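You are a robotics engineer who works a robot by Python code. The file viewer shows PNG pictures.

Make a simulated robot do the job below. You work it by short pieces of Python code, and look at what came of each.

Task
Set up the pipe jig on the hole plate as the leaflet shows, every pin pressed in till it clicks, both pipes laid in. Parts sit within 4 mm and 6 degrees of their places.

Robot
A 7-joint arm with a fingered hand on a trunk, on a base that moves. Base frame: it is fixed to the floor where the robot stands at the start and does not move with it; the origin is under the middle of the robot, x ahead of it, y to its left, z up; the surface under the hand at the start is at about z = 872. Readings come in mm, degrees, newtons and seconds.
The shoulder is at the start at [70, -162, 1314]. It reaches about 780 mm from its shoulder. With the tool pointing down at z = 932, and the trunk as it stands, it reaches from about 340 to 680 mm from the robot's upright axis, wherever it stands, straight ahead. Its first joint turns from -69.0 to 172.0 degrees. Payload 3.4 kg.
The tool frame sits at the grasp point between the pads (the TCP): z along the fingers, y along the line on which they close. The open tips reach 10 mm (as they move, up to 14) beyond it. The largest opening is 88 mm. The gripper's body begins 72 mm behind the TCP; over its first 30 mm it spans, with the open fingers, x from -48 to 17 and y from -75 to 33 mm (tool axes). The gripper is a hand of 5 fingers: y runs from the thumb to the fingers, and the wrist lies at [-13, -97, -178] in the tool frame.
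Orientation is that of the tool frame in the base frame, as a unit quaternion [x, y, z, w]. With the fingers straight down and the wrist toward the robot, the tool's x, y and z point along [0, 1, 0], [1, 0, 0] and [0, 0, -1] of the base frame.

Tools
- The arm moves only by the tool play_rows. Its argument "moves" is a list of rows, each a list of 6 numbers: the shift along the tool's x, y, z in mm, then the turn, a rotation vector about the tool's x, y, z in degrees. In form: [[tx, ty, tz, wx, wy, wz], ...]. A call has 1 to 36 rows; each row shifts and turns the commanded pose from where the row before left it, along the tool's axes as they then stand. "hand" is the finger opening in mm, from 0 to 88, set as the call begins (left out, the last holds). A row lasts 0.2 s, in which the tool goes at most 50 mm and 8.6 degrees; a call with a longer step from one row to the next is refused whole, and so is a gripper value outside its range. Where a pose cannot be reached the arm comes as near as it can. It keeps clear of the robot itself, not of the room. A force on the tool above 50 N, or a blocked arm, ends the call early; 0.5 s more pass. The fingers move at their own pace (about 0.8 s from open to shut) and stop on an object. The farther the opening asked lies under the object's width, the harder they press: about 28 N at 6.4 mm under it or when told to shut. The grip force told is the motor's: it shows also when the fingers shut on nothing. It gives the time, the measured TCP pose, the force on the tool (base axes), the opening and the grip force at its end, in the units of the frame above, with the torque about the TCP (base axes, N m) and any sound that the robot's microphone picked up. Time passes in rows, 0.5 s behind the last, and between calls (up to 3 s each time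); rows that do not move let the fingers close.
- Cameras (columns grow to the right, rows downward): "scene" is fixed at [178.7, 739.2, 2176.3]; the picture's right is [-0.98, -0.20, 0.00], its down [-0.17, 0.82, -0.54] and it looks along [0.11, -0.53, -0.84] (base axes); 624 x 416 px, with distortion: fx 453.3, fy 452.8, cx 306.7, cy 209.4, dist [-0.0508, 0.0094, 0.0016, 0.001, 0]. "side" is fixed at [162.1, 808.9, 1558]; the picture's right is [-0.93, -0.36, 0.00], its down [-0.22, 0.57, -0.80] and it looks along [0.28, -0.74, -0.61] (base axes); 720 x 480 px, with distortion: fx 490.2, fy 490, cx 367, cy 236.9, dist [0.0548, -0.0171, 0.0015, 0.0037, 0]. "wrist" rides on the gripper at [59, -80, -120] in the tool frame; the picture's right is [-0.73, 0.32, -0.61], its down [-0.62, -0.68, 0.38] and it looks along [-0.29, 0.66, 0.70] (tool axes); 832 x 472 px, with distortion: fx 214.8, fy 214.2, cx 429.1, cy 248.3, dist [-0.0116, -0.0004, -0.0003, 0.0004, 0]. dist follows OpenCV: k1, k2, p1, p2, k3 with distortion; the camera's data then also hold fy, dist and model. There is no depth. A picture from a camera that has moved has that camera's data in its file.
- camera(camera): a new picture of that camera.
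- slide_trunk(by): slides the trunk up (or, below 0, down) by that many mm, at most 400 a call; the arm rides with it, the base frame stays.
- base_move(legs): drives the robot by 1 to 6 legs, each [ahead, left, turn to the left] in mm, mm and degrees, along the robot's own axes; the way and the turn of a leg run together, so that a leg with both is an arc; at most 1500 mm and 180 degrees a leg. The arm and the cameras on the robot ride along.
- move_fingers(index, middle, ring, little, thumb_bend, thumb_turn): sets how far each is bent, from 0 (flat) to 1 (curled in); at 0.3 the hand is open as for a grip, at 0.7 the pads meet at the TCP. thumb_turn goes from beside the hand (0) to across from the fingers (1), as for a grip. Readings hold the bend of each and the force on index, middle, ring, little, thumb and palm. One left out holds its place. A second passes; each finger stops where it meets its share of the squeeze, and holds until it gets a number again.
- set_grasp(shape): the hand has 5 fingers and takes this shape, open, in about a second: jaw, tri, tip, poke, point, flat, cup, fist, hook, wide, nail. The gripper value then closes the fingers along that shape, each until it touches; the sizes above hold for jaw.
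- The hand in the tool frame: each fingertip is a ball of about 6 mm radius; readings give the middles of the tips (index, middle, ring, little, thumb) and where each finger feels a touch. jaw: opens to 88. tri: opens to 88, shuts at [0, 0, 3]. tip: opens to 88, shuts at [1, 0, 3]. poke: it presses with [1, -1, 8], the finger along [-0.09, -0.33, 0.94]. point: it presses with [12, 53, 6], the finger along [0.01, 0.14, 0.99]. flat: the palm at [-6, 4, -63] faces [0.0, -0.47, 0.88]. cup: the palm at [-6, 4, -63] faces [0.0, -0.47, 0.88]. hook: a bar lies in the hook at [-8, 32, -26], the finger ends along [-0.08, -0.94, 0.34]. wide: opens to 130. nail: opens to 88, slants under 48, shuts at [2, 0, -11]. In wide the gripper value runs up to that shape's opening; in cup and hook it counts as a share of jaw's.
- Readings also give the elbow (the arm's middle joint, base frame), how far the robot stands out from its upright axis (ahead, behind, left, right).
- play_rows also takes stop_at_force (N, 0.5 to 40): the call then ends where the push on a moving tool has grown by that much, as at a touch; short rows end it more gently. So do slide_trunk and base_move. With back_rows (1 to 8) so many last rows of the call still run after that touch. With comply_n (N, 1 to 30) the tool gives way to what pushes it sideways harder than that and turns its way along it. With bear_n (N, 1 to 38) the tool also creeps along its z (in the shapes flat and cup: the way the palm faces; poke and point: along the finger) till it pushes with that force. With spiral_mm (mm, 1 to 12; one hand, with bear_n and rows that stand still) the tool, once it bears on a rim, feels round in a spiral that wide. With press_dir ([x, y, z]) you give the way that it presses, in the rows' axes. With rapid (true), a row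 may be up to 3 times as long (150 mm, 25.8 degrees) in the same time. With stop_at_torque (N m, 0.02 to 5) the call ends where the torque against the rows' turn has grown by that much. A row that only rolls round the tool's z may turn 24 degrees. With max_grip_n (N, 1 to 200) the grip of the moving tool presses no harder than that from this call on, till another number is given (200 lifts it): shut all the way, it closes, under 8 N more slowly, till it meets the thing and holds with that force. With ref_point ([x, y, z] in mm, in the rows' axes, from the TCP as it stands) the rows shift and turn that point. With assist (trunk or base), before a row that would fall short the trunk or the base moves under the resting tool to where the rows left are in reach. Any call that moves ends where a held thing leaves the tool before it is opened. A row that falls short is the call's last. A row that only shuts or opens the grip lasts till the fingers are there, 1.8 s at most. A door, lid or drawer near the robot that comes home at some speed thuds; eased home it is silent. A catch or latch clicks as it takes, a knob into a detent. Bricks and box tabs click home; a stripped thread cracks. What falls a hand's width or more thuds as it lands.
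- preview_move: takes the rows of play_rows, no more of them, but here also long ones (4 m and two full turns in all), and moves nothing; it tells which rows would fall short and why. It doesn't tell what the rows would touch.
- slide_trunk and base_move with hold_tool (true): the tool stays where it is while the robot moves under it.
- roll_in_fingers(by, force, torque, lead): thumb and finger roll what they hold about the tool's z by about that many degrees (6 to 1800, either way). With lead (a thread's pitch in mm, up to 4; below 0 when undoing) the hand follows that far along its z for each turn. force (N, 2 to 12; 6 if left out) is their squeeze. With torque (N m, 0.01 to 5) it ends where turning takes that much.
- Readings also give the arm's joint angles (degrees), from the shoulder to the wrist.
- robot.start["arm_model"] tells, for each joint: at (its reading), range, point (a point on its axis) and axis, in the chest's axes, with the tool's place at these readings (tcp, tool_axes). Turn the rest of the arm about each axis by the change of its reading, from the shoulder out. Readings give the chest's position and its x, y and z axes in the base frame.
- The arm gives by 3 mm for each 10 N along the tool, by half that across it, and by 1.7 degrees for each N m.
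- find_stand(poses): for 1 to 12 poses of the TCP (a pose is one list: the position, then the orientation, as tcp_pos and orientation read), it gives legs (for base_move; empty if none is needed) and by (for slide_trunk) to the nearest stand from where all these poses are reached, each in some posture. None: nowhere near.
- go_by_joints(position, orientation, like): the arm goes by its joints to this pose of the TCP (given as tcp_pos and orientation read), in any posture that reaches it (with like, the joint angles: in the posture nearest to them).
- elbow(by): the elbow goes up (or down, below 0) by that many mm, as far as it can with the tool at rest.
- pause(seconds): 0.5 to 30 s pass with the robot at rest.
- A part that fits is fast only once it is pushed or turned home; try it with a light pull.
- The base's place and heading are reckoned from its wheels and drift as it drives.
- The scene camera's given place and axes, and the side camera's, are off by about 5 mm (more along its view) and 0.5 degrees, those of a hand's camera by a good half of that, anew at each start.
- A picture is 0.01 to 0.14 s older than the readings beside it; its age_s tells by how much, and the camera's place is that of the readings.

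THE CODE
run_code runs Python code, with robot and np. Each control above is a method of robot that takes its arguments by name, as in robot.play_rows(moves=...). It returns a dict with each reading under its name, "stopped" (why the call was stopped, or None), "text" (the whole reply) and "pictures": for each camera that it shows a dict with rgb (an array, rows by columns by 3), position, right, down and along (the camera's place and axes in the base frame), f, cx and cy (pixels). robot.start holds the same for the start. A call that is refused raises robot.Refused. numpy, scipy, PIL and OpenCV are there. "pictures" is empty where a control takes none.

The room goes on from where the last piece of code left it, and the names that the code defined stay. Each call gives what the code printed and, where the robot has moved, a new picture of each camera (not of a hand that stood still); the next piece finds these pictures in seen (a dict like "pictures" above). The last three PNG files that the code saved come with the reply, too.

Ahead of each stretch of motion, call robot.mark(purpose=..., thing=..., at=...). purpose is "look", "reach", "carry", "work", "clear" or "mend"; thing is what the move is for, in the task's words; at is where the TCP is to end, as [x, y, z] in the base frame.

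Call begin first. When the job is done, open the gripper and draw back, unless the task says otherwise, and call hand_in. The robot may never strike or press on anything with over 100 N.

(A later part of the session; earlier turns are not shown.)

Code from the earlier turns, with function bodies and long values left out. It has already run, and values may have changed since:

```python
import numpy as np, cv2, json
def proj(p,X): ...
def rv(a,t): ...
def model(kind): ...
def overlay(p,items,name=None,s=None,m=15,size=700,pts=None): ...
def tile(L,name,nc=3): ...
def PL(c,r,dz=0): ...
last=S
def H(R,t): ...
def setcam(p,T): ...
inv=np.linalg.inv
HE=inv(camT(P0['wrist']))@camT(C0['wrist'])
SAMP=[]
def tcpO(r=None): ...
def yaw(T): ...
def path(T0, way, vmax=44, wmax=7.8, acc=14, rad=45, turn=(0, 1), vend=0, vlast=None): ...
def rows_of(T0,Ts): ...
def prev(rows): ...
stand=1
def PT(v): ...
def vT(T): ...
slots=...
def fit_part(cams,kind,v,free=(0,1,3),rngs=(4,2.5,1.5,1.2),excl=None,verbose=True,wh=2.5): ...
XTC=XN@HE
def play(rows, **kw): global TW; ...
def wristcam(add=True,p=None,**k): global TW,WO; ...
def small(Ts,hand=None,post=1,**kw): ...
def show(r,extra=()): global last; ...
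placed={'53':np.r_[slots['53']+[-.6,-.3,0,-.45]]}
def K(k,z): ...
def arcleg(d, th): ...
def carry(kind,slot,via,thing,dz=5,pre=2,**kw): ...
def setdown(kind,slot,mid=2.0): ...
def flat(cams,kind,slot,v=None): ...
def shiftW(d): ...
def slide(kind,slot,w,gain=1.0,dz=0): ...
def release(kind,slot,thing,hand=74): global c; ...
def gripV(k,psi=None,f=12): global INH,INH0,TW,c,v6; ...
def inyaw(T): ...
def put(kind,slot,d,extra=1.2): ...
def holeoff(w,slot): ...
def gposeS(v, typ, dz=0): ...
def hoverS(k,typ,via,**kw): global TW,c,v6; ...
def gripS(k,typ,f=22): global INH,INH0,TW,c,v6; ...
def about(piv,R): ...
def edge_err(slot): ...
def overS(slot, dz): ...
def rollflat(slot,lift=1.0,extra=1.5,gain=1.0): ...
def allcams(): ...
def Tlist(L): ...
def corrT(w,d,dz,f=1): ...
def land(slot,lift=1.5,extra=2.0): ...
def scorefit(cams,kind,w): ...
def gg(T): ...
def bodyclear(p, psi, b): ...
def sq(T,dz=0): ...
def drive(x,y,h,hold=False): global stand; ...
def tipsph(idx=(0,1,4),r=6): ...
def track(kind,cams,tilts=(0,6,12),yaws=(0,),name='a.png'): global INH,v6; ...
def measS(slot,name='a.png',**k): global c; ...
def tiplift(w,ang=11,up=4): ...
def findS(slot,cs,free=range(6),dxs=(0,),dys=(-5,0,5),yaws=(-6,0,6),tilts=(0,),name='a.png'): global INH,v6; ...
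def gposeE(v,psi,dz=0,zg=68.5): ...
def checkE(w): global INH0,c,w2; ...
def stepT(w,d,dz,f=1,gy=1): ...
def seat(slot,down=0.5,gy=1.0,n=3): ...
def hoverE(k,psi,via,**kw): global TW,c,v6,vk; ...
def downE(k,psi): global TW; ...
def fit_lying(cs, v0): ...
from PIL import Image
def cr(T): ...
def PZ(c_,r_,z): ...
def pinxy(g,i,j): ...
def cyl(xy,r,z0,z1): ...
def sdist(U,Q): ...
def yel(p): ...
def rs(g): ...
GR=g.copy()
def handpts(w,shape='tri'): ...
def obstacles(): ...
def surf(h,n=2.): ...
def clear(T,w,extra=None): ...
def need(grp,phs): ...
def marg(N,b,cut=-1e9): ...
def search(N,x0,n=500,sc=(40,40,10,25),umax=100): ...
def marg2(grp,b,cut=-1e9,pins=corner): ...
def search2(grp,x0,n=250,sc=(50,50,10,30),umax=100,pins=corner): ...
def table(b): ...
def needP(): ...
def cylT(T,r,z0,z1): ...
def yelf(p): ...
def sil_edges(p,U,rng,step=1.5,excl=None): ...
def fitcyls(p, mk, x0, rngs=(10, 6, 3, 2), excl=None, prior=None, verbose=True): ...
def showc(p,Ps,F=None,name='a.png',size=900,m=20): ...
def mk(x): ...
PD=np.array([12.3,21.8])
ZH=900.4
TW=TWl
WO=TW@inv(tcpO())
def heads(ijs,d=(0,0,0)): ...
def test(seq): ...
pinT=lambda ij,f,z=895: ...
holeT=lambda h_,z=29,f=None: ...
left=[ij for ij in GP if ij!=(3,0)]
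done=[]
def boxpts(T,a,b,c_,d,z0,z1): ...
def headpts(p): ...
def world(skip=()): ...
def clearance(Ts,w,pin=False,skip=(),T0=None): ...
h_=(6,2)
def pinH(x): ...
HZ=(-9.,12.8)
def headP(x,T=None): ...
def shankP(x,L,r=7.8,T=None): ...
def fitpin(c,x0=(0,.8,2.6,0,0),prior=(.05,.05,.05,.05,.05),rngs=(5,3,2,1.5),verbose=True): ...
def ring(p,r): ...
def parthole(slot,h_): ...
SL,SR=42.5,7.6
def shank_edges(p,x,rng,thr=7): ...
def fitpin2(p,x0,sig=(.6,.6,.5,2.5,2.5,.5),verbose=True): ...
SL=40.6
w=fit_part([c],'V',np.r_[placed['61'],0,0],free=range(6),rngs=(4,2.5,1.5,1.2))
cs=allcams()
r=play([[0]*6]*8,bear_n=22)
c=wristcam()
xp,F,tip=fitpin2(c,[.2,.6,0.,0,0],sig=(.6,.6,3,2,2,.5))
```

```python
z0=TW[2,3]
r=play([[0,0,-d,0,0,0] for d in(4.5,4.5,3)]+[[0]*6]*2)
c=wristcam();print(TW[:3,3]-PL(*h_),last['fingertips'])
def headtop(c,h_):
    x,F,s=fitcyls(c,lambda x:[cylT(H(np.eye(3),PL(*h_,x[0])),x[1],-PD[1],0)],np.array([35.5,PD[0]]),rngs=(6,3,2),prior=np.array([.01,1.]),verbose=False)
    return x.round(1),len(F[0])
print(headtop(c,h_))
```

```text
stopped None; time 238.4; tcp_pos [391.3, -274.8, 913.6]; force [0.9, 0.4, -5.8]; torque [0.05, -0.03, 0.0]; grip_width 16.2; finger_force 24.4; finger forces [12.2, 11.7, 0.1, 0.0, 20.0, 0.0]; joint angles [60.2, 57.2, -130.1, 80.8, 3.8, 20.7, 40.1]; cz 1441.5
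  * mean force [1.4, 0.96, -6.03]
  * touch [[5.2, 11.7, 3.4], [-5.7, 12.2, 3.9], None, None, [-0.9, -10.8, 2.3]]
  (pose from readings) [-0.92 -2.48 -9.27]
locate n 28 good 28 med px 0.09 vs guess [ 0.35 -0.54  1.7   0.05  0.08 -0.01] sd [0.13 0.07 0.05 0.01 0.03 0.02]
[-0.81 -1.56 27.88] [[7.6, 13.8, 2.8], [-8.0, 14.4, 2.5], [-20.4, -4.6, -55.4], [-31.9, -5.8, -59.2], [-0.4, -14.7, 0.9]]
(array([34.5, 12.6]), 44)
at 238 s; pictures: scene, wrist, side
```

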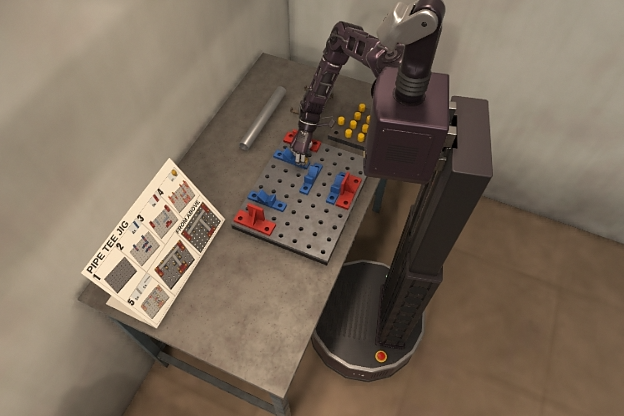

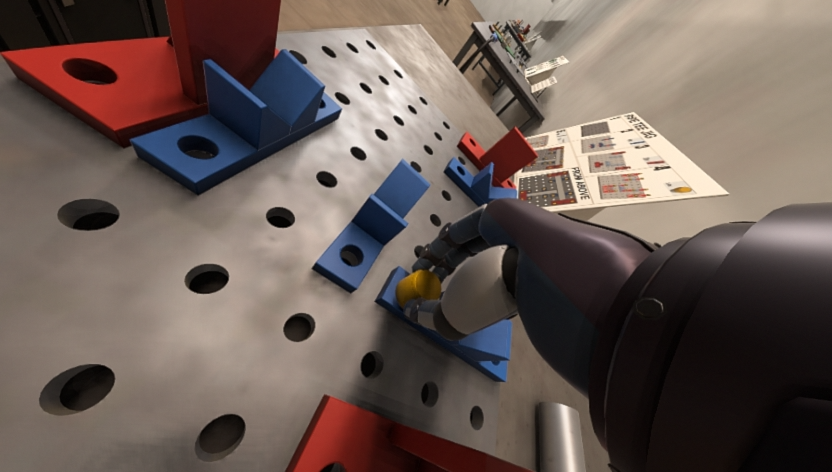

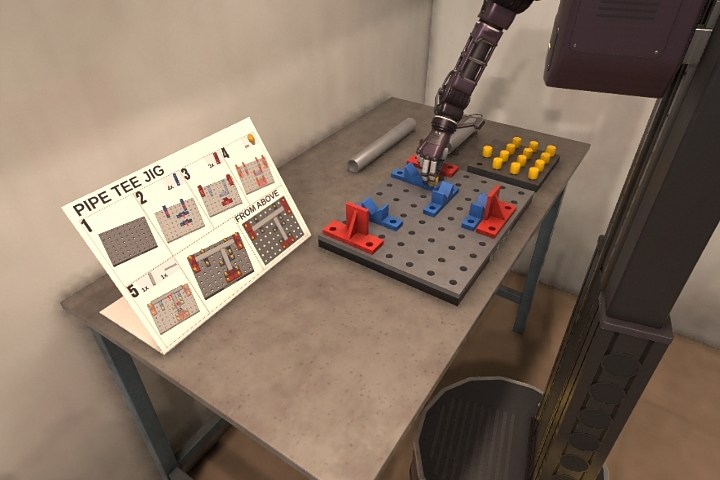

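```python
done.append((6,2))
WO0=H(rv([0,0,1],np.radians(np.mean([vT(s[2]@inv(s[1]@HE))[3] for s in SAMP if s[0]==stand]))),np.zeros(3));print(vT(WO0))
ELOG=[]
for s_ in SAMP:
    if s_[0]==stand:
        Tt=s_[2]@inv(XTC);Tr=s_[1]@HE@inv(XTC);ELOG.append((np.r_[Tt[:3,3],1.5*yaw(Tt)],Tt[:3,3]-(WO0@Tr)[:3,3]))
def Eat(T):
    k=np.r_[T[:3,3],1.5*yaw(T)];w=np.array([1/(np.sum((k-a)**2)+40**2)**2 for a,_ in ELOG]);return w@np.array([e for _,e in ELOG])/w.sum()
def logE(): ELOG.append((np.r_[TW[:3,3],1.5*yaw(TW)],TW[:3,3]-(WO0@tcpO())[:3,3]))
print([e.round(1) for _,e in ELOG])
def plan(Tg,w,pin,skip=(),vias=([],),verbose=True,zmin=0,**k):
    p0=TW[:3,3];p1=Tg[:3,3];best=None
    c0=clearance([TW],w,False,skip)[0,0];c1=clearance([Tg],w,False,skip,T0=Tg)[0,0]
    for z in range(int(max(p0[2]+(62 if pin else 34),p1[2]+14,zmin)),1060,6):
      for via in vias:
        for turn in((.14,.9),(.22,.8)):
            way=[np.r_[p0[:2],z]]+[np.r_[v[:2],z] for v in via]+[np.r_[p1[:2],z],Tg]
            Ts=path(TW,way,rad=26,turn=turn,acc=12,**k);cl=clearance(Ts,w,pin,skip)
            P=np.array([T[:3,3] for T in Ts]);Pp=np.vstack([p0,P[:-1]])
            n0=np.linalg.norm(Pp[:,:2]-p0[:2],axis=1)<2;n1=np.linalg.norm(P[:,:2]-p1[:2],axis=1)<2
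            needh=np.where(n0,min(9,c0-1.5),np.where(n1,min(9,c1-1.5),9));needp=np.where(n0,-99,np.where(n1,2,9))
            if (cl[:,0]>=needh).all() and (cl[:,1]>=needp).all():
                if best is None or len(Ts)<len(best[0]): best=(Ts,z,turn,cl,via)
      if best and z>best[1]+30: break
      if best and len(vias)==1: break
    if verbose: print('plan rows',len(best[0]),'z',best[1],best[2],'via',len(best[4]),'ends clear %.0f %.0f'%(c0,c1))
    return best[0]
def run(Ts,Tg,pre=0,post=0,**kw):
    # spread the known kinematic offset over the way, play, and keep the pose estimate
    global TW
    de=Eat(Tg)-Eat(TW);n=len(Ts)
    s=np.cumsum([np.linalg.norm(b[:2,3]-a[:2,3]) for a,b in zip([TW]+Ts[:-1],Ts)]);s=s/max(s[-1],1e-6)
    rows=[[0]*6]*pre+rows_of(TW,[H(np.eye(3),-de*f)@T for T,f in zip(Ts,s)])+[[0]*6]*post
    f=prev(rows)
    if f: raise RuntimeError(f)
    r=robot.play_rows(moves=[list(map(float,x)) for x in rows],**kw);show(r)
    if r['stopped']: TW=WO@tcpO(r);raise RuntimeError(r['stopped'])
    TW=Tg.copy();return r
def seepins(ij):
    # hand pose from the pin heads left in the holder
    global c,TW
    p=robot.camera(camera='wrist')['pictures']['wrist'];c=setcam(p,TW@XTC)
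    ijs=[k for k in left if max(abs(k[0]-ij[0]),abs(k[1]-ij[1]))<=1 and (k==ij or k[0]<ij[0] or k[1]<ij[1])]
    zr=(WO0@tcpO())[2,3]+Eat(TW)[2];z0=TW[2,3]-zr
    mk=lambda x:[cylT(H(np.eye(3),np.r_[pinxy(GR,*k),ZH]+x[:3]),x[3],-PD[1],0) for k in ijs]
    x,F,s=fitcyls(c,mk,np.array([0,0,z0,PD[0]]),rngs=(9,5,3,2),prior=np.array([.01,.01,.35,1.]),verbose=False)
    TW=shiftW(-x[:3]);c=setcam(p,TW@XTC);print('hand off plan',-x[:3].round(1),'r %.1f'%x[3],'n',[len(f) for f in F],'mad %.2f'%np.median(np.abs(s.fun)))
    logE();showc(c,heads(ijs),F,name='a.png',size=600,m=30)
    return (inv(TW)@np.r_[pinxy(GR,*ij),ZH,1])[:3]
def topin(ij,f=-20,z=895,load=0):
    global TW
    TW=shiftW([0,0,-.39*load])
    Tg=pinT(ij,f,z)@H(np.eye(3),[-.1,-.7,0])
    robot.mark(purpose='reach',thing='pin',at=pinT(ij,f)[:3,3].round().tolist())
    run(plan(Tg,37,False,skip=(ij,done[-1]),zmin=945),Tg,pre=1,hand=38)
    q=seepins(ij);print('pin top in tool',q);return q
robot.mark(purpose='clear',thing='pin',at=(TW[:3,3]+[0,0,40]).round().tolist())
q=topin((3,1),z=914,load=-6)
```

```text
[0.   0.   0.   0.09 0.   0.  ]
[array([-0.8,  3.5, -0.9]), array([-0.6,  3.4, -0.6]), array([-1. ,  2.6,  0. ]), array([ 0.3,  4. , -0.7]), array([-1.1,  2. , -0.5]), array([-1.3,  2.6, -0. ])]
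plan rows 21 z 954 (0.22, 0.8) via 0 ends clear 5 11
stopped None; time 245.5; tcp_pos [293.9, -512.1, 917.6]; force [-0.9, -0.5, -0.2]; torque [-0.01, 0.0, -0.01]; grip_width 38.6; finger_force 0.1; finger forces [0.1, 0.0, 0.0, 0.0, 0.0, 0.0]; joint angles [-7.2, 77.6, -66.8, 84.5, 143.4, 30.1, -28.7]; cz 1441.9
hand off plan [0.6 0.5 2. ] r 12.1 n [109, 99, 76, 77] mad 0.18
pin top in tool [-0.61  0.41 15.58]
at 246 s; pictures: scene, wrist, side, a.png
```

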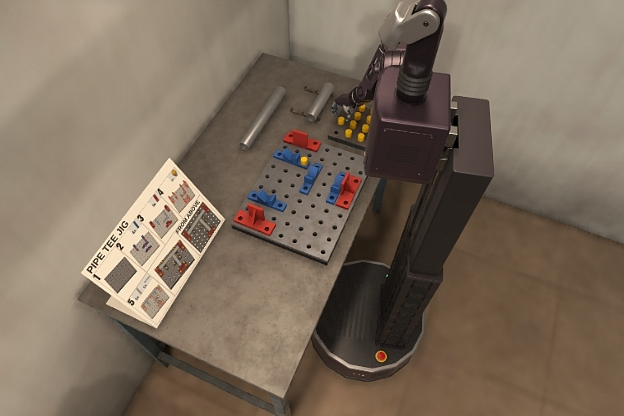

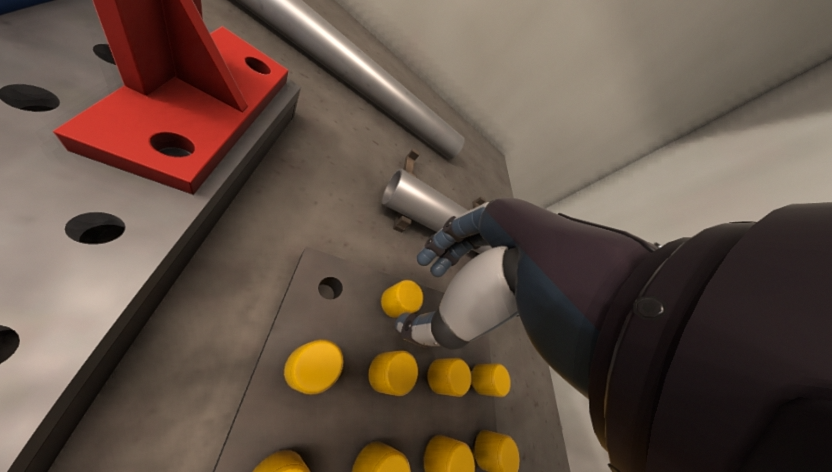

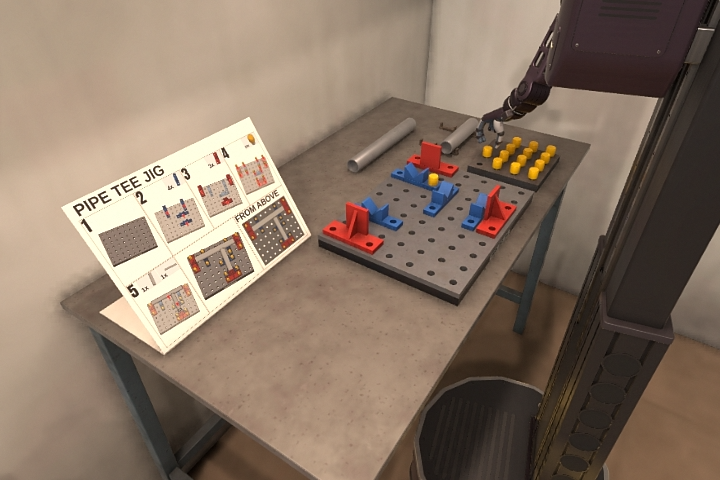

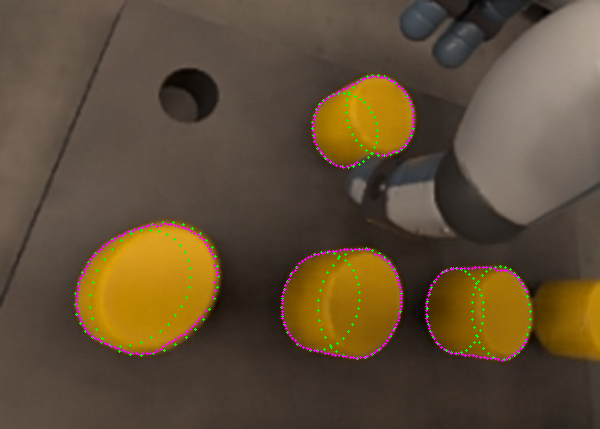

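```python
def grip(ij,q):
    global ZG
    d=q-[.1,.7,-5.4]
    if np.linalg.norm(d[:2])<.8: d[:2]=0
    if d[2]>4:
        play([np.r_[d[:2],d[2]*.3,0,0,0],[0,0,d[2]*.45,0,0,0],[0,0,d[2]*.25,0,0,0]]);q=seepins(ij);d=q-[.1,.7,-5.4]
        if np.linalg.norm(d[:2])<.8: d[:2]=0
    if abs(d[2])<1.5: d[2]=0
    r=play([np.r_[d,0,0,0]]+[[0]*6]*3,hand=0,max_grip_n=20)
    ff=r['finger forces'];assert 14<r['grip_width']<23 and min(ff[0],ff[1],ff[4])>1.5,('bad grip',r['grip_width'],ff)
    ZG=q[2]-d[2]-HZ[0]-1.3;left.remove(ij)
SLOT={(0,0):'01',(0,2):'01',(2,0):'21',(2,2):'21',(6,0):'61',(6,2):'61',(8,0):'81',(8,2):'81',(4,3):'53',(6,3):'53',(4,5):'55',(6,5):'55',(4,6):'56',(6,6):'56'}
kindof=lambda s_:'S' if s_ in('01','81','56') else 'V'
def seehole(h_):
    global c,xp,tip
    c=wristcam();logE();s_=SLOT[h_]
    w=flat([c],kindof(s_),s_,placed[s_])
    if np.abs(w-placed[s_]).max()<2.5: placed[s_]=w
    xp,F,tip=fitpin2(c,[.2,.6,ZG,0,0])
    d=(TW@np.r_[tip,1])[:3]-parthole(s_,h_);print('tip - part hole',d,'part hole - plate hole',(parthole(s_,h_)-PL(*h_))[:2],'TCP - hole',TW[:3,3]-PL(*h_))
    showc(c,[headP(xp),shankP(xp,SL,SR),ring(parthole(s_,h_),8.1)],F,size=700,m=22,name='b.png');return d
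def tohole(h_,vias=([],)):
    Tg=H(np.eye(3),np.r_[(parthole(SLOT[h_],h_)-PL(*h_))[:2],0])@holeT(h_,62)@H(np.eye(3),[.2,-.8,0])
    robot.mark(purpose='carry',thing='pin',at=holeT(h_)[:3,3].round().tolist())
    run(plan(Tg,22,True,vias=vias),Tg,post=1)
    return seehole(h_)
grip((3,1),q)
d=tohole((6,0),vias=([],[PL(7,3)],[PL(7,2.6)]))
```

```text
stopped None; time 246.5; tcp_pos [294.8, -510.7, 896.2]; force [-0.9, 0.5, -0.3]; torque [0.01, 0.0, -0.05]; grip_width 38.6; finger_force 0.1; finger forces [0.0, 0.0, 0.0, 0.0, 0.1, 0.0]; joint angles [-6.7, 73.2, -66.4, 78.9, 140.9, 28.4, -27.9]; cz 1441.9
hand off plan [-0.2  1.3 -0.5] r 12.2 n [125, 111, 80, 90] mad 0.19
stopped None; time 247.8; tcp_pos [292.6, -512.8, 896.0]; force [0.1, -0.2, 0.2]; torque [-0.01, -0.04, -0.03]; grip_width 21.2; finger_force 13.8; finger forces [1.0, 0.1, 0.0, 0.1, 0.7, 0.0]; joint angles [-6.8, 73.3, -66.2, 78.6, 140.5, 28.2, -27.4]; cz 1441.9
  * mean force [0.17, -0.21, -0.09]
  * touch [[5.0, 8.3, 3.9], None, None, None, [1.2, -15.7, 1.8]]
Traceback (most recent call last):
  File "code136", line 27, in <module>
    grip((3,1),q)
    ~~~~^^^^^^^^^
  File "code136", line 10, in grip
    ff=r['finger forces'];assert 14<r['grip_width']<23 and min(ff[0],ff[1],ff[4])>1.5,('bad grip',r['grip_width'],ff)
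                                 ^^^^^^^^^^^^^^^^^^^^^^^^^^^^^^^^^^^^^^^^^^^^^^^^^^^^
AssertionError: ('bad grip', 21.2, [1.0, 0.1, 0.0, 0.1, 0.7, 0.0])
at 248 s; pictures: scene, wrist, side, a.png
```

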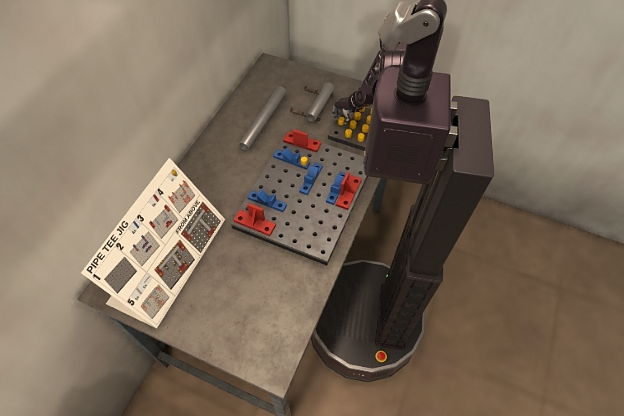

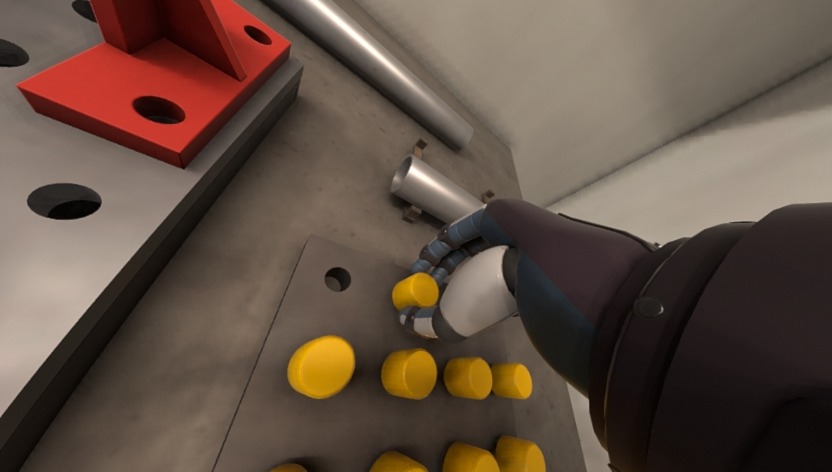

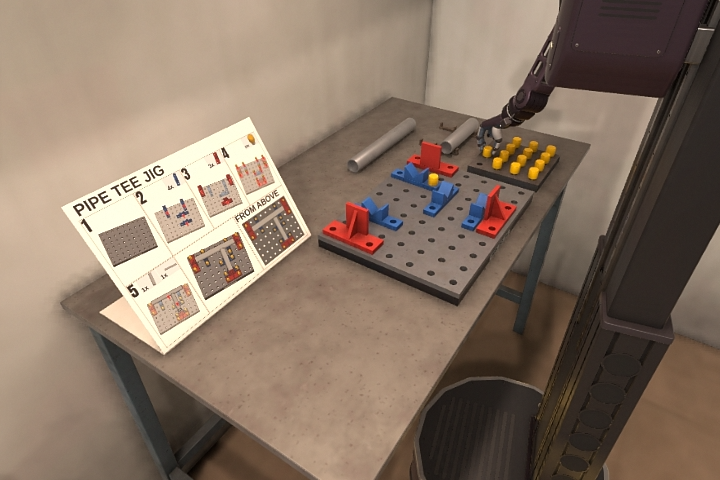

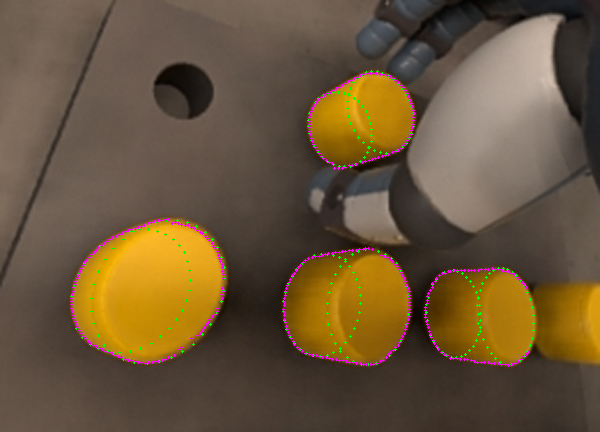

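```python
r=play([[0]*6]*2)
q=seepins((3,1));print(q,last['fingertips'])
```

```text
stopped None; time 248.7; tcp_pos [292.4, -512.7, 895.8]; force [0.0, 0.1, 0.6]; torque [-0.01, 0.03, 0.0]; grip_width 18.2; finger_force 14.2; finger forces [6.3, 7.9, 0.0, 0.0, 12.4, 0.1]; joint angles [-6.8, 73.3, -66.3, 78.6, 140.5, 28.2, -27.5]; cz 1441.8
  * mean force [-0.08, -0.4, -0.1]
  * touch [[4.9, 11.4, 3.1], [-5.3, 10.1, 2.9], None, None, [0.6, -12.9, 1.9]]
hand off plan [ 0.1 -0.3  0.7] r 12.3 n [126, 112, 81, 66] mad 0.23
[ 0.29  0.45 -5.18] [[6.4, 13.9, 3.1], [-6.7, 13.0, 2.5], [-20.9, -6.1, -52.6], [-31.2, -7.4, -56.5], [-0.1, -16.9, 1.6]]
at 249 s; pictures: scene, wrist, side, a.png
```

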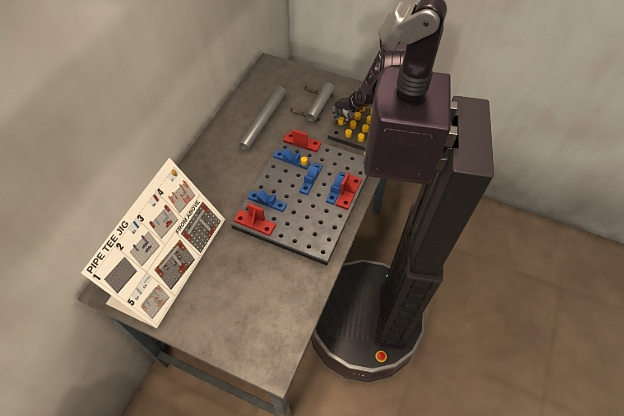

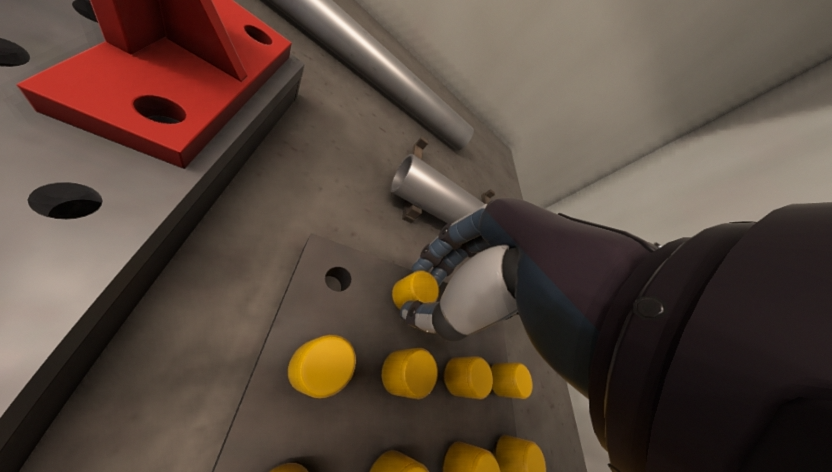

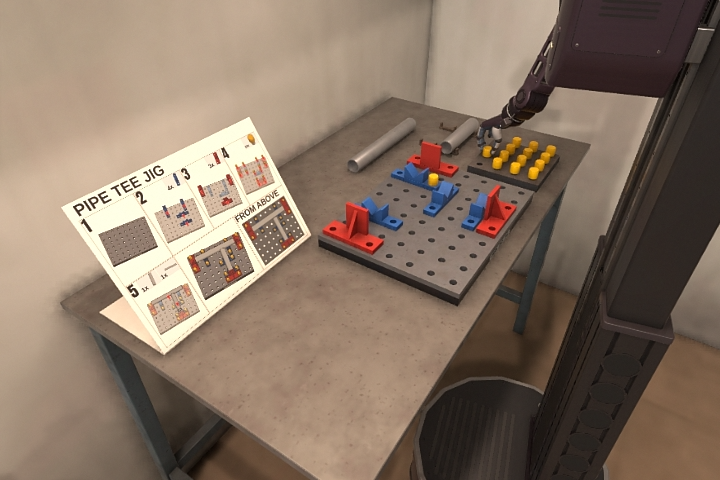

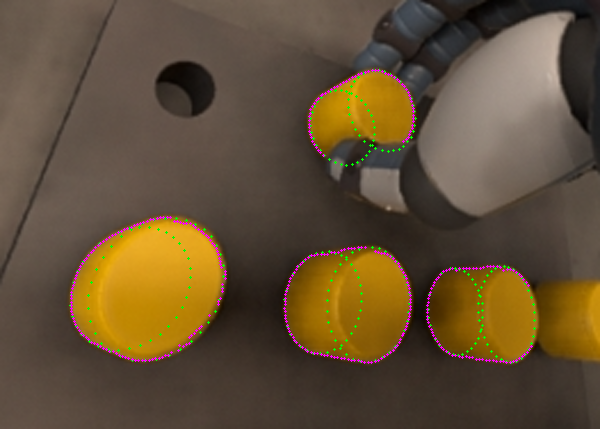

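```python
def grip(ij,q):
    global ZG
    d=q-[.1,.7,-6]
    if np.linalg.norm(d[:2])<1.5: d[:2]=0
    if abs(d[2])<2: d[2]=0
    rows=[np.r_[d*.8,0,0,0]]+[[0]*6]*5 if d.any() else [[0]*6]*3
    r=play(rows,hand=0,max_grip_n=20)
    if min(r['finger forces'][i] for i in(0,1,4))<2: r=play([[0]*6]*2)
    ff=r['finger forces'];assert 14<r['grip_width']<23 and min(ff[0],ff[1],ff[4])>1.5,('bad grip',r['grip_width'],ff)
    q=seepins(ij);print('gripped',q);ZG=q[2]-HZ[0];left.remove(ij)
ZG=q[2]-HZ[0];left.remove((3,1))
d=tohole((6,0),vias=([],[PL(7,3)],[PL(7,2.6)]))
```

```text
plan rows 19 z 990 (0.14, 0.9) via 1 ends clear 9 16
stopped None; time 254.0; tcp_pos [491.8, -295.8, 943.9]; force [0.4, 0.2, -0.6]; torque [0.01, 0.03, -0.04]; grip_width 16.2; finger_force 20.3; finger forces [9.6, 7.5, 0.1, 0.0, 15.1, 0.1]; joint angles [52.5, 56.6, -102.3, 68.7, 145.6, -28.0, -96.9]; cz 1443.3
  * touch [[7.3, 12.4, 3.6], [-5.7, 6.5, 3.8], None, None, [-1.5, -11.2, 2.7]]
locate n 23 good 23 med px 0.13 vs guess [ 0.03  0.27  3.38 -0.34 -0.22 -0.3 ] sd [0.15 0.12 0.12 0.02 0.04 0.02]
61 flat OFF [-0.1  -0.9   0.   -1.64] holes [array([0.22, 0.5 ]), array([-0.42, -2.29])]
pin [ 3.85  0.56  4.86  3.   -1.31  0.53] n 64 31 tip in tool [ 2.92 -1.57 45.39]
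tip - part hole [-2.12 -0.55  1.51] part hole - plate hole [-0.42 -2.29] TCP - hole [ 0.84 -2.39 59.1 ]
at 254 s; pictures: scene, wrist, side, b.png
```

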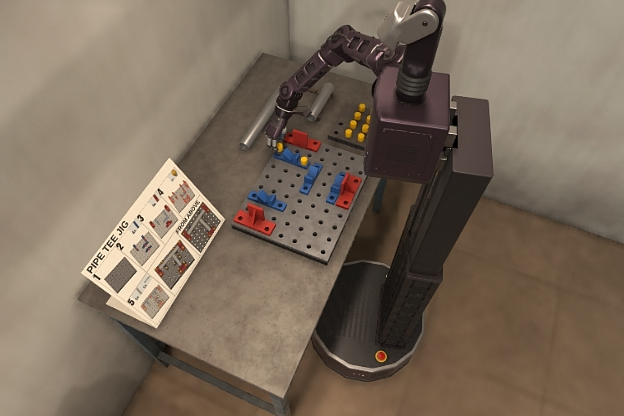

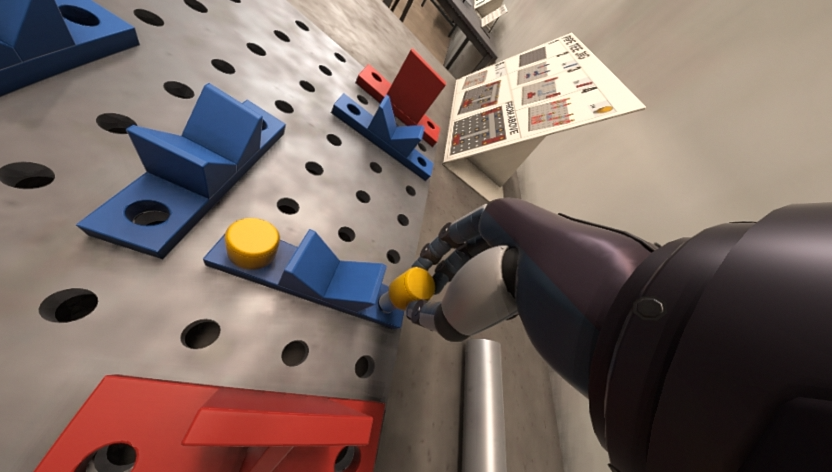

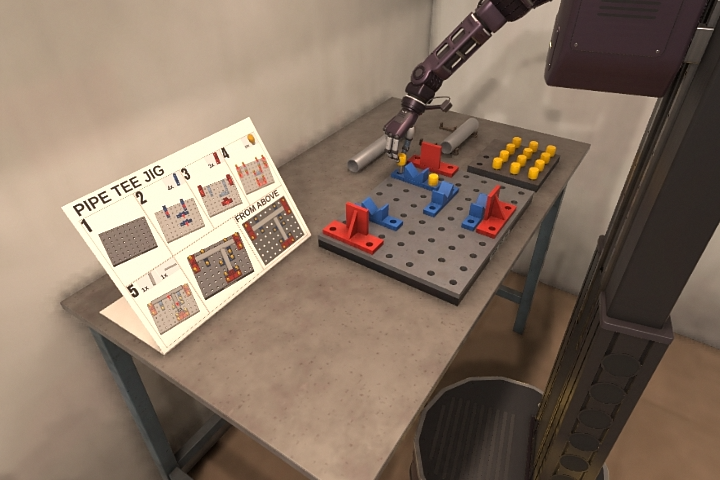

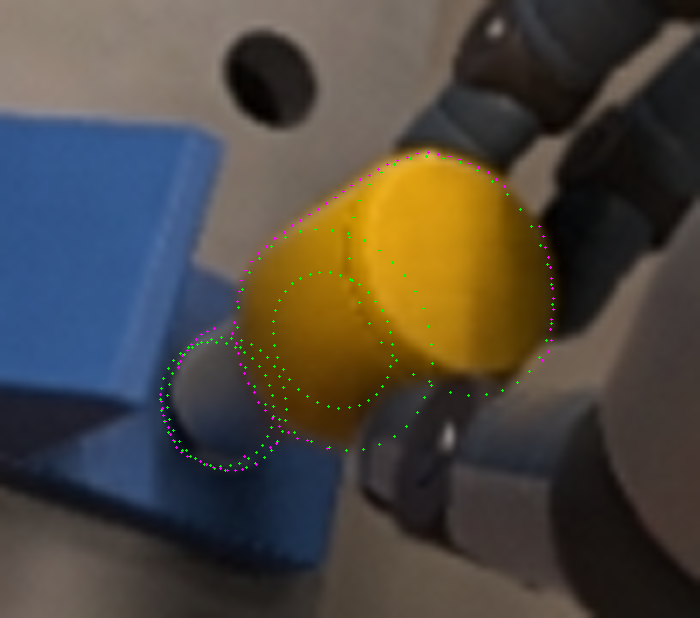

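```python
c=wristcam();print(last['fingertips'],TW[:3,3]-PL(6,0))
xh,Fh,sd=fitpin(c,x0=(4,.5,4,0,0),prior=(.1,.1,.5,.1,.1));print(sd)
xp,F,tip=fitpin2(c,[4.3,.5,4.2,0,0],sig=(1.5,1.5,.5,2.5,2.5,.5))
u=proj(c,(TW@[4,0,30,1])[None,:3])[0].astype(int)
im=c['rgb'][u[1]-35:u[1]+25,u[0]-25:u[0]+45]
im=cv2.resize(np.ascontiguousarray(im),None,fx=14,fy=14,interpolation=cv2.INTER_CUBIC)
Image.fromarray(np.clip(255*(im/255.)**.6,0,255).astype(np.uint8)).save('a.png')
cs=allcams();p=cs[2];u=proj(p,PL(6,0,35)[None])[0].astype(int)
im=cv2.resize(np.ascontiguousarray(p['rgb'][u[1]-25:u[1]+20,u[0]-22:u[0]+22]),None,fx=18,fy=18,interpolation=cv2.INTER_CUBIC)
tile([im,showc(p,[headP(xp),shankP(xp,SL,SR),ring(parthole('61',(6,0)),8.1)],name=None,size=800,m=10)],'b.png')
```

```text
locate n 23 good 23 med px 0.12 vs guess [-0.01  0.    0.    0.    0.    0.  ] sd [0.15 0.12 0.13 0.02 0.04 0.03]
[[6.9, 14.7, 2.5], [-8.7, 10.2, 2.3], [-20.8, -3.5, -55.0], [-31.1, -5.2, -58.9], [-2.8, -15.1, 1.6]] [ 0.84 -2.39 59.09]
fit [ 5.   -0.81  2.61  1.86 -1.4 ] n [65] mad 0.12
[0.12 0.2  0.25 0.85 0.46]
pin [ 4.34 -0.08  4.11 -0.37 -2.84  0.46] n 63 31 tip in tool [ 2.33  0.19 44.66]
at 254 s; pictures: a.png, b.png
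```

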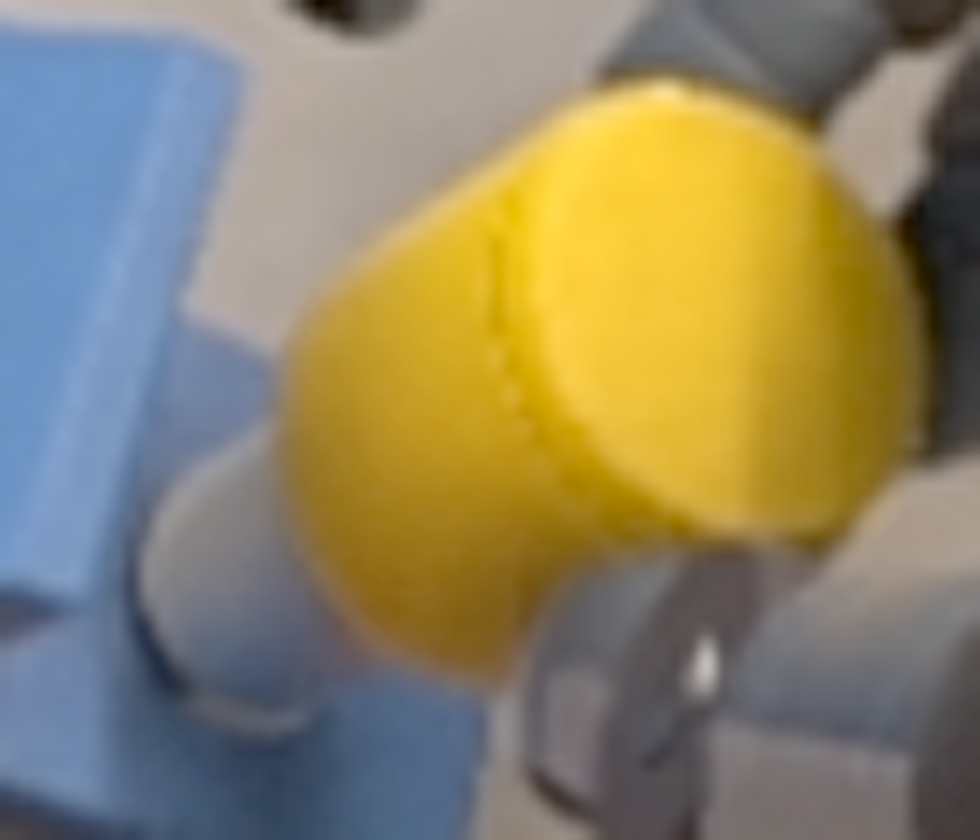

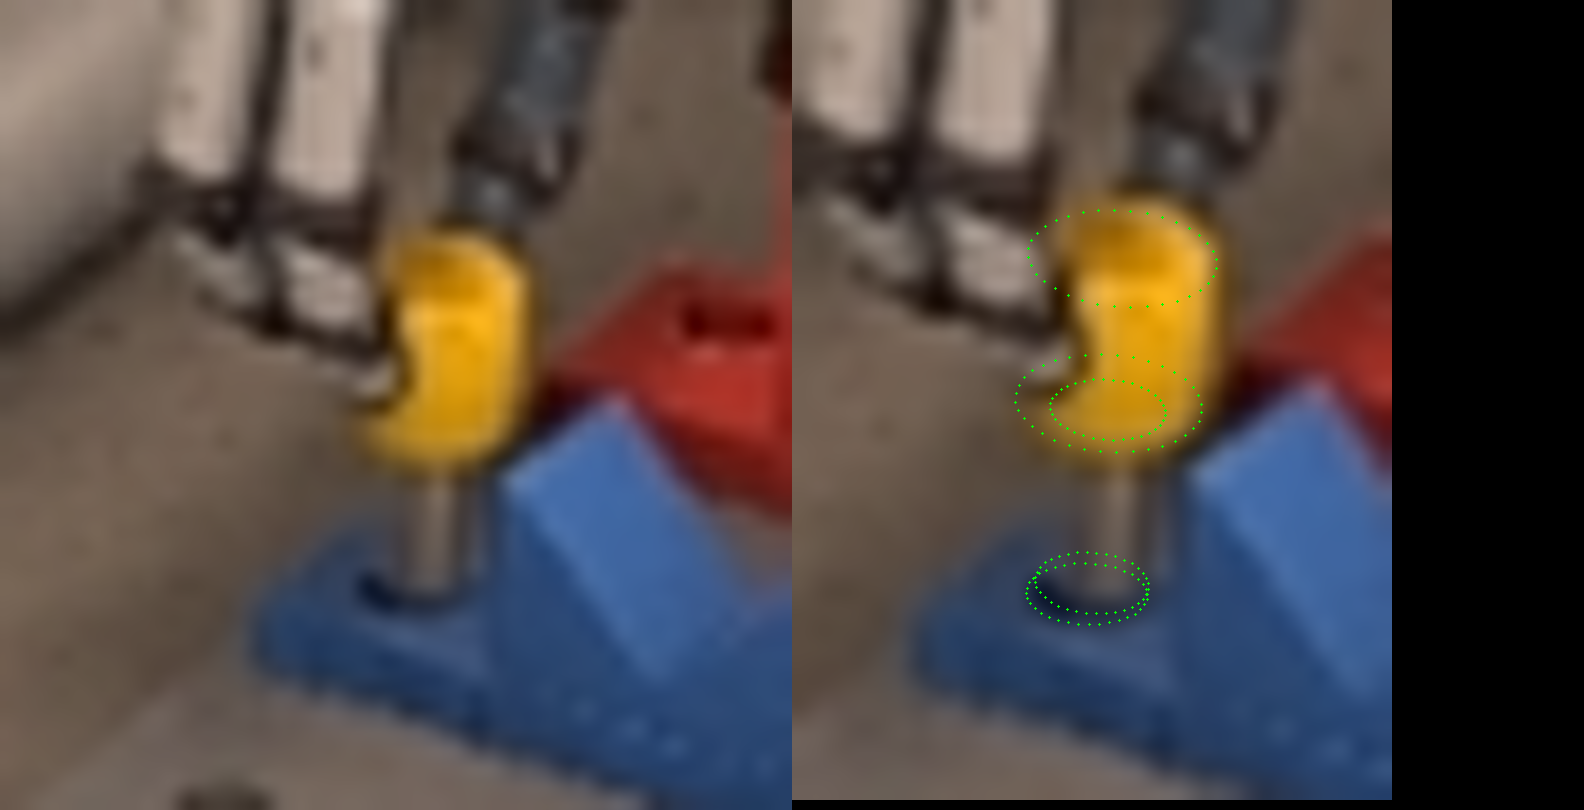

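```python
h_=(6,0)
robot.mark(purpose='work',thing='pin',at=holeT(h_,28)[:3,3].round().tolist())
d=np.array([2.1,-1.5,0])
Ts=[shiftW(d*f+[0,0,-z]) for f,z in((.8,0),(1,1),(1,3),(1,6),(1,9),(1,11))]
r=small(Ts,post=1,stop_at_force=4)
c=wristcam();print(TW[:3,3]-PL(*h_),last['fingertips'])
w=flat([c],'V','61',placed['61'])
xh,F,sd=fitpin(c,x0=(4,.5,4,0,0),prior=(.1,.1,.7,.15,.15))
print('pin axis at flange/plate',[(TW@pinH(xh)@[0,0,z,1])[:3]-PL(*h_) for z in(0,SL)])
showc(c,[headP(xh),ring(parthole('61',h_),8.1)],F,size=800,m=30)
```

```text
stopped None; time 255.7; tcp_pos [493.3, -297.6, 932.9]; force [1.8, 0.2, 0.2]; torque [-0.02, -0.04, -0.02]; grip_width 15.9; finger_force 20.1; finger forces [10.7, 9.8, 0.1, 0.1, 15.2, 0.0]; joint angles [45.7, 55.1, -92.1, 64.9, 139.0, -31.1, -95.1]; cz 1440.5
  * touch [[6.2, 10.5, 2.5], [-4.3, 7.5, 5.6], None, None, [-0.1, -12.1, 1.2]]
locate n 21 good 21 med px 0.10 vs guess [-0.71  0.26  0.02  0.11  0.17  0.08] sd [0.17 0.13 0.16 0.03 0.05 0.03]
[ 2.73 -3.81 47.85] [[7.0, 13.0, 3.2], [-6.8, 8.7, 2.1], [-20.8, -3.5, -55.0], [-31.1, -5.2, -58.9], [-1.0, -15.2, 2.0]]
61 flat OFF [-0.13 -0.9   0.   -1.58] holes [array([0.18, 0.45]), array([-0.44, -2.24])]
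fit [ 6.84 -0.82  3.41  0.72 -2.73] n [60] mad 0.13
pin axis at flange/plate [array([-3.74, -1.43, 44.42]), array([-2.22, -2.99,  3.88])]
at 256 s; pictures: scene, wrist, side, a.png
```

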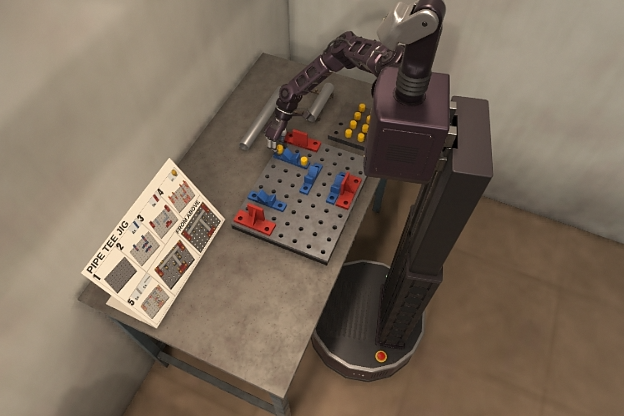

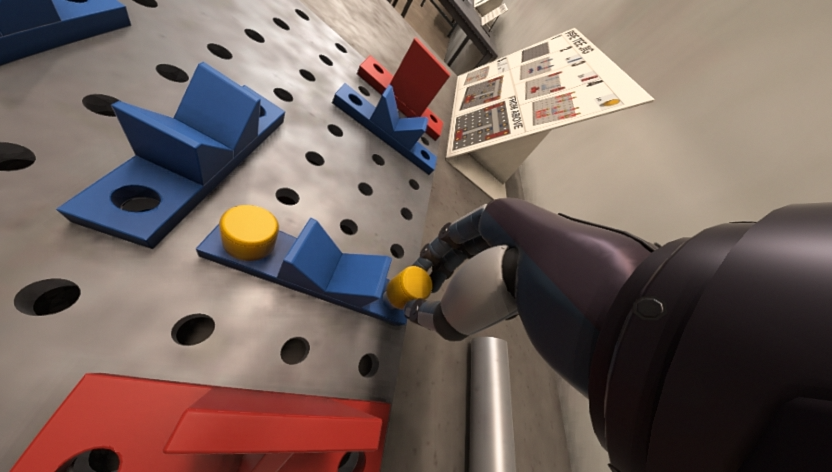

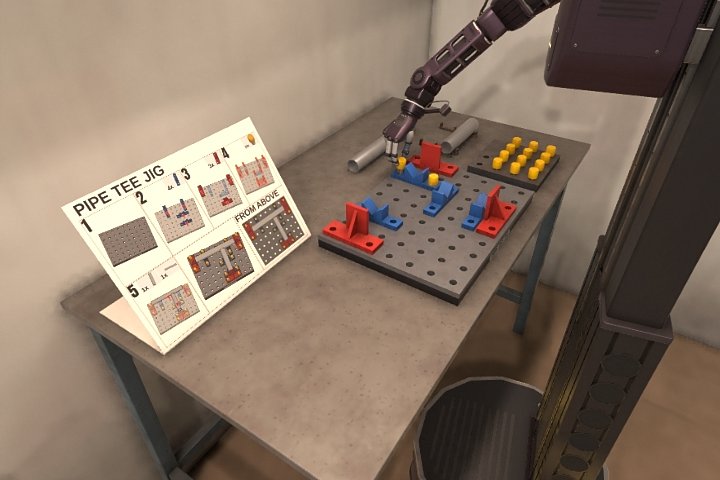

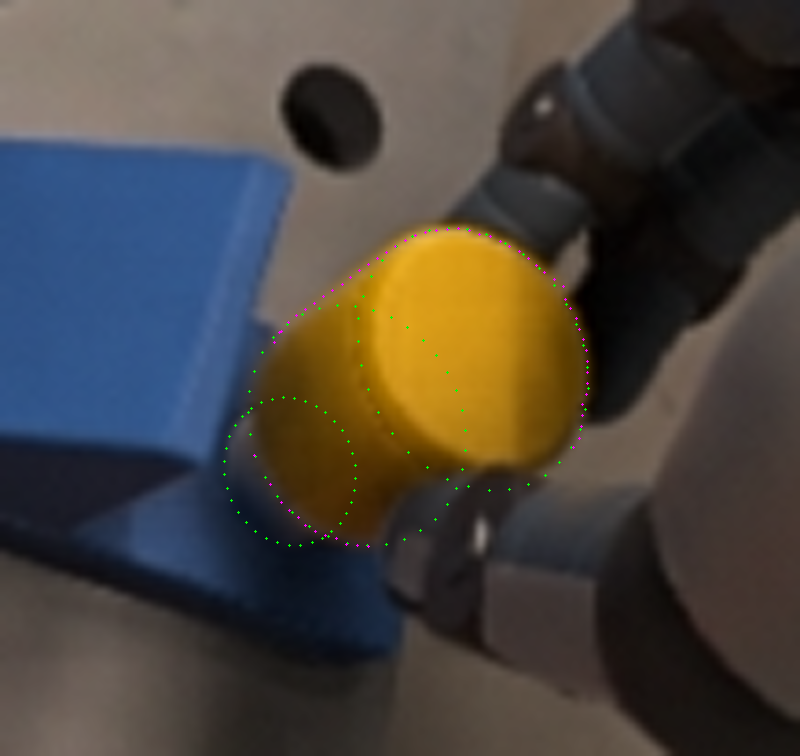

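```python
robot.mark(purpose='mend',thing='pin',at=holeT(h_,44)[:3,3].round().tolist())
d=np.array([-3.4,.9,-4.2])
r=play([[0]*6]+rows_of(TW,[shiftW(d*.6),shiftW(d)]),hand=36)
c=wristcam();print(TW[:3,3]-PL(*h_),last['fingertips'])
w=flat([c],'V','61',placed['61'])
xh,F,sd=fitpin(c,x0=(0,.5,3,0,0),prior=(.1,.1,.1,.15,.15));print(sd)
print('pin axis at grip/tip',[(TW@pinH(xh)@[0,0,z,1])[:3]-PL(*h_) for z in(0,SL)])
showc(c,[headP(xh),ring(parthole('61',h_),8.1)],F,size=800,m=30)
```

```text
stopped None; time 257.4; tcp_pos [489.0, -296.6, 930.0]; force [0.1, 0.3, -0.9]; torque [0.0, 0.04, -0.01]; grip_width 34.7; finger_force 0.1; finger forces [0.1, 0.0, 0.1, 0.0, 0.1, 0.1]; joint angles [45.0, 54.9, -91.9, 64.8, 139.1, -30.8, -95.5]; cz 1442.5
locate n 22 good 22 med px 0.11 vs guess [ 0.21 -0.03 -0.32  0.02 -0.1   0.01] sd [0.16 0.12 0.12 0.03 0.05 0.02]
[-0.92 -2.97 43.87] [[8.0, 24.8, 3.2], [-7.4, 23.7, 3.2], [-20.8, -5.6, -46.3], [-31.0, -7.6, -51.6], [-0.1, -25.0, 2.7]]
61 flat OFF [-0.16 -0.89  0.   -1.57] holes [array([0.15, 0.44]), array([-0.46, -2.22])]
fit [ 2.55  0.75  0.22 -0.31 -2.27] n [51] mad 0.09
[0.14 0.24 0.3  0.76 0.47]
pin axis at grip/tip [array([-2.85, -1.14, 43.63]), array([-1.36, -1.9 ,  3.07])]
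at 257 s; pictures: scene, wrist, side, a.png
```

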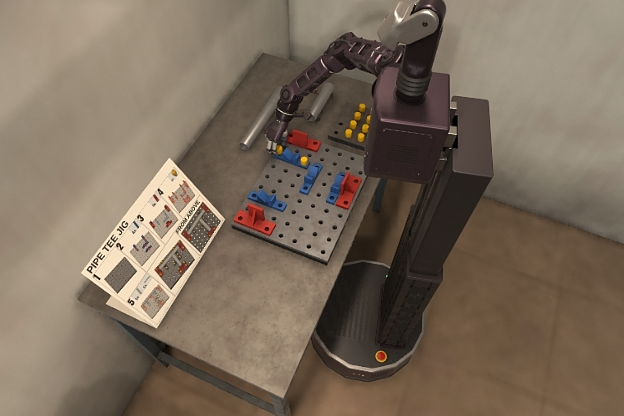

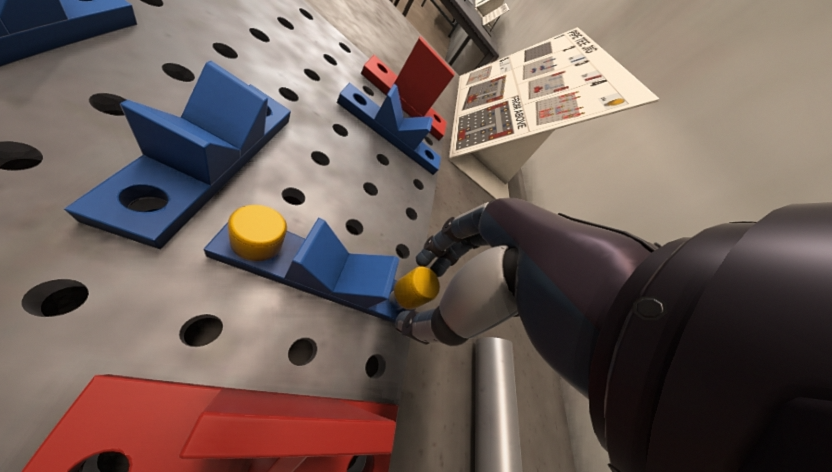

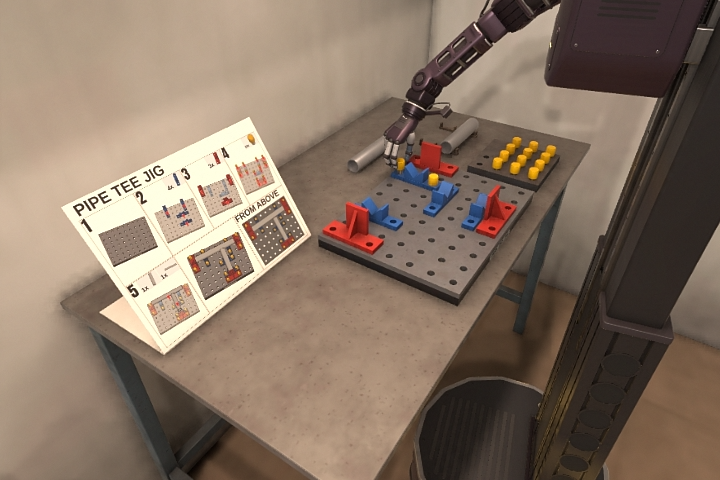

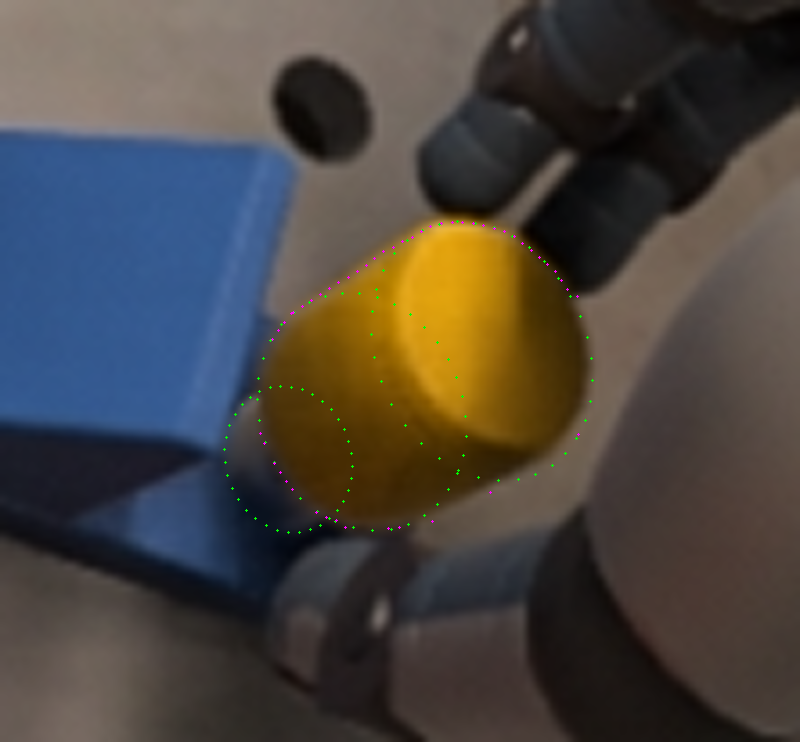

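```python
r=play([[1.2,.3,0,0,0,0]]+[[0]*6]*5,hand=0,max_grip_n=12)
c=wristcam();xh,F,sd=fitpin(c,x0=(0,.5,1.5,0,0),prior=(.3,.6,.1,.15,.15))
hp=(TW@pinH(xh)@[0,0,0,1])[:3]-PL(*h_);print('head',hp,last['fingertips'])
w=flat([c],'V','61',placed['61'])
showc(c,[headP(xh),ring(parthole('61',h_),8.1)],F,size=800,m=30)
```

```text
stopped None; time 259.1; tcp_pos [488.2, -295.9, 929.1]; force [-0.7, -0.4, 0.9]; torque [0.04, -0.01, 0.01]; grip_width 17.8; finger_force 12.0; finger forces [6.0, 5.1, 0.1, 0.0, 11.7, 0.1]; joint angles [44.9, 55.0, -91.9, 65.1, 139.0, -30.5, -95.4]; cz 1442.5
  * mean force [-0.04, 0.03, 0.02]
  * touch [[6.5, 13.1, 2.1], [-5.7, 13.8, 2.8], None, None, [0.5, -11.2, 2.5]]
locate n 22 good 22 med px 0.10 vs guess [-0.7   0.48  0.03 -0.03 -0.02  0.02] sd [0.16 0.12 0.12 0.02 0.05 0.02]
fit [ 1.16  0.47 -0.8  -0.51 -1.3 ] n [42] mad 0.13
head [-3.13 -1.67 43.98] [[8.6, 15.9, 3.1], [-7.4, 16.1, 3.2], [-20.8, -6.1, -51.2], [-29.5, -7.8, -55.8], [0.2, -13.4, 1.8]]
61 flat OFF [-0.13 -0.88  0.   -1.53] holes [array([0.17, 0.43]), array([-0.43, -2.18])]
at 259 s; pictures: scene, wrist, side, a.png
```

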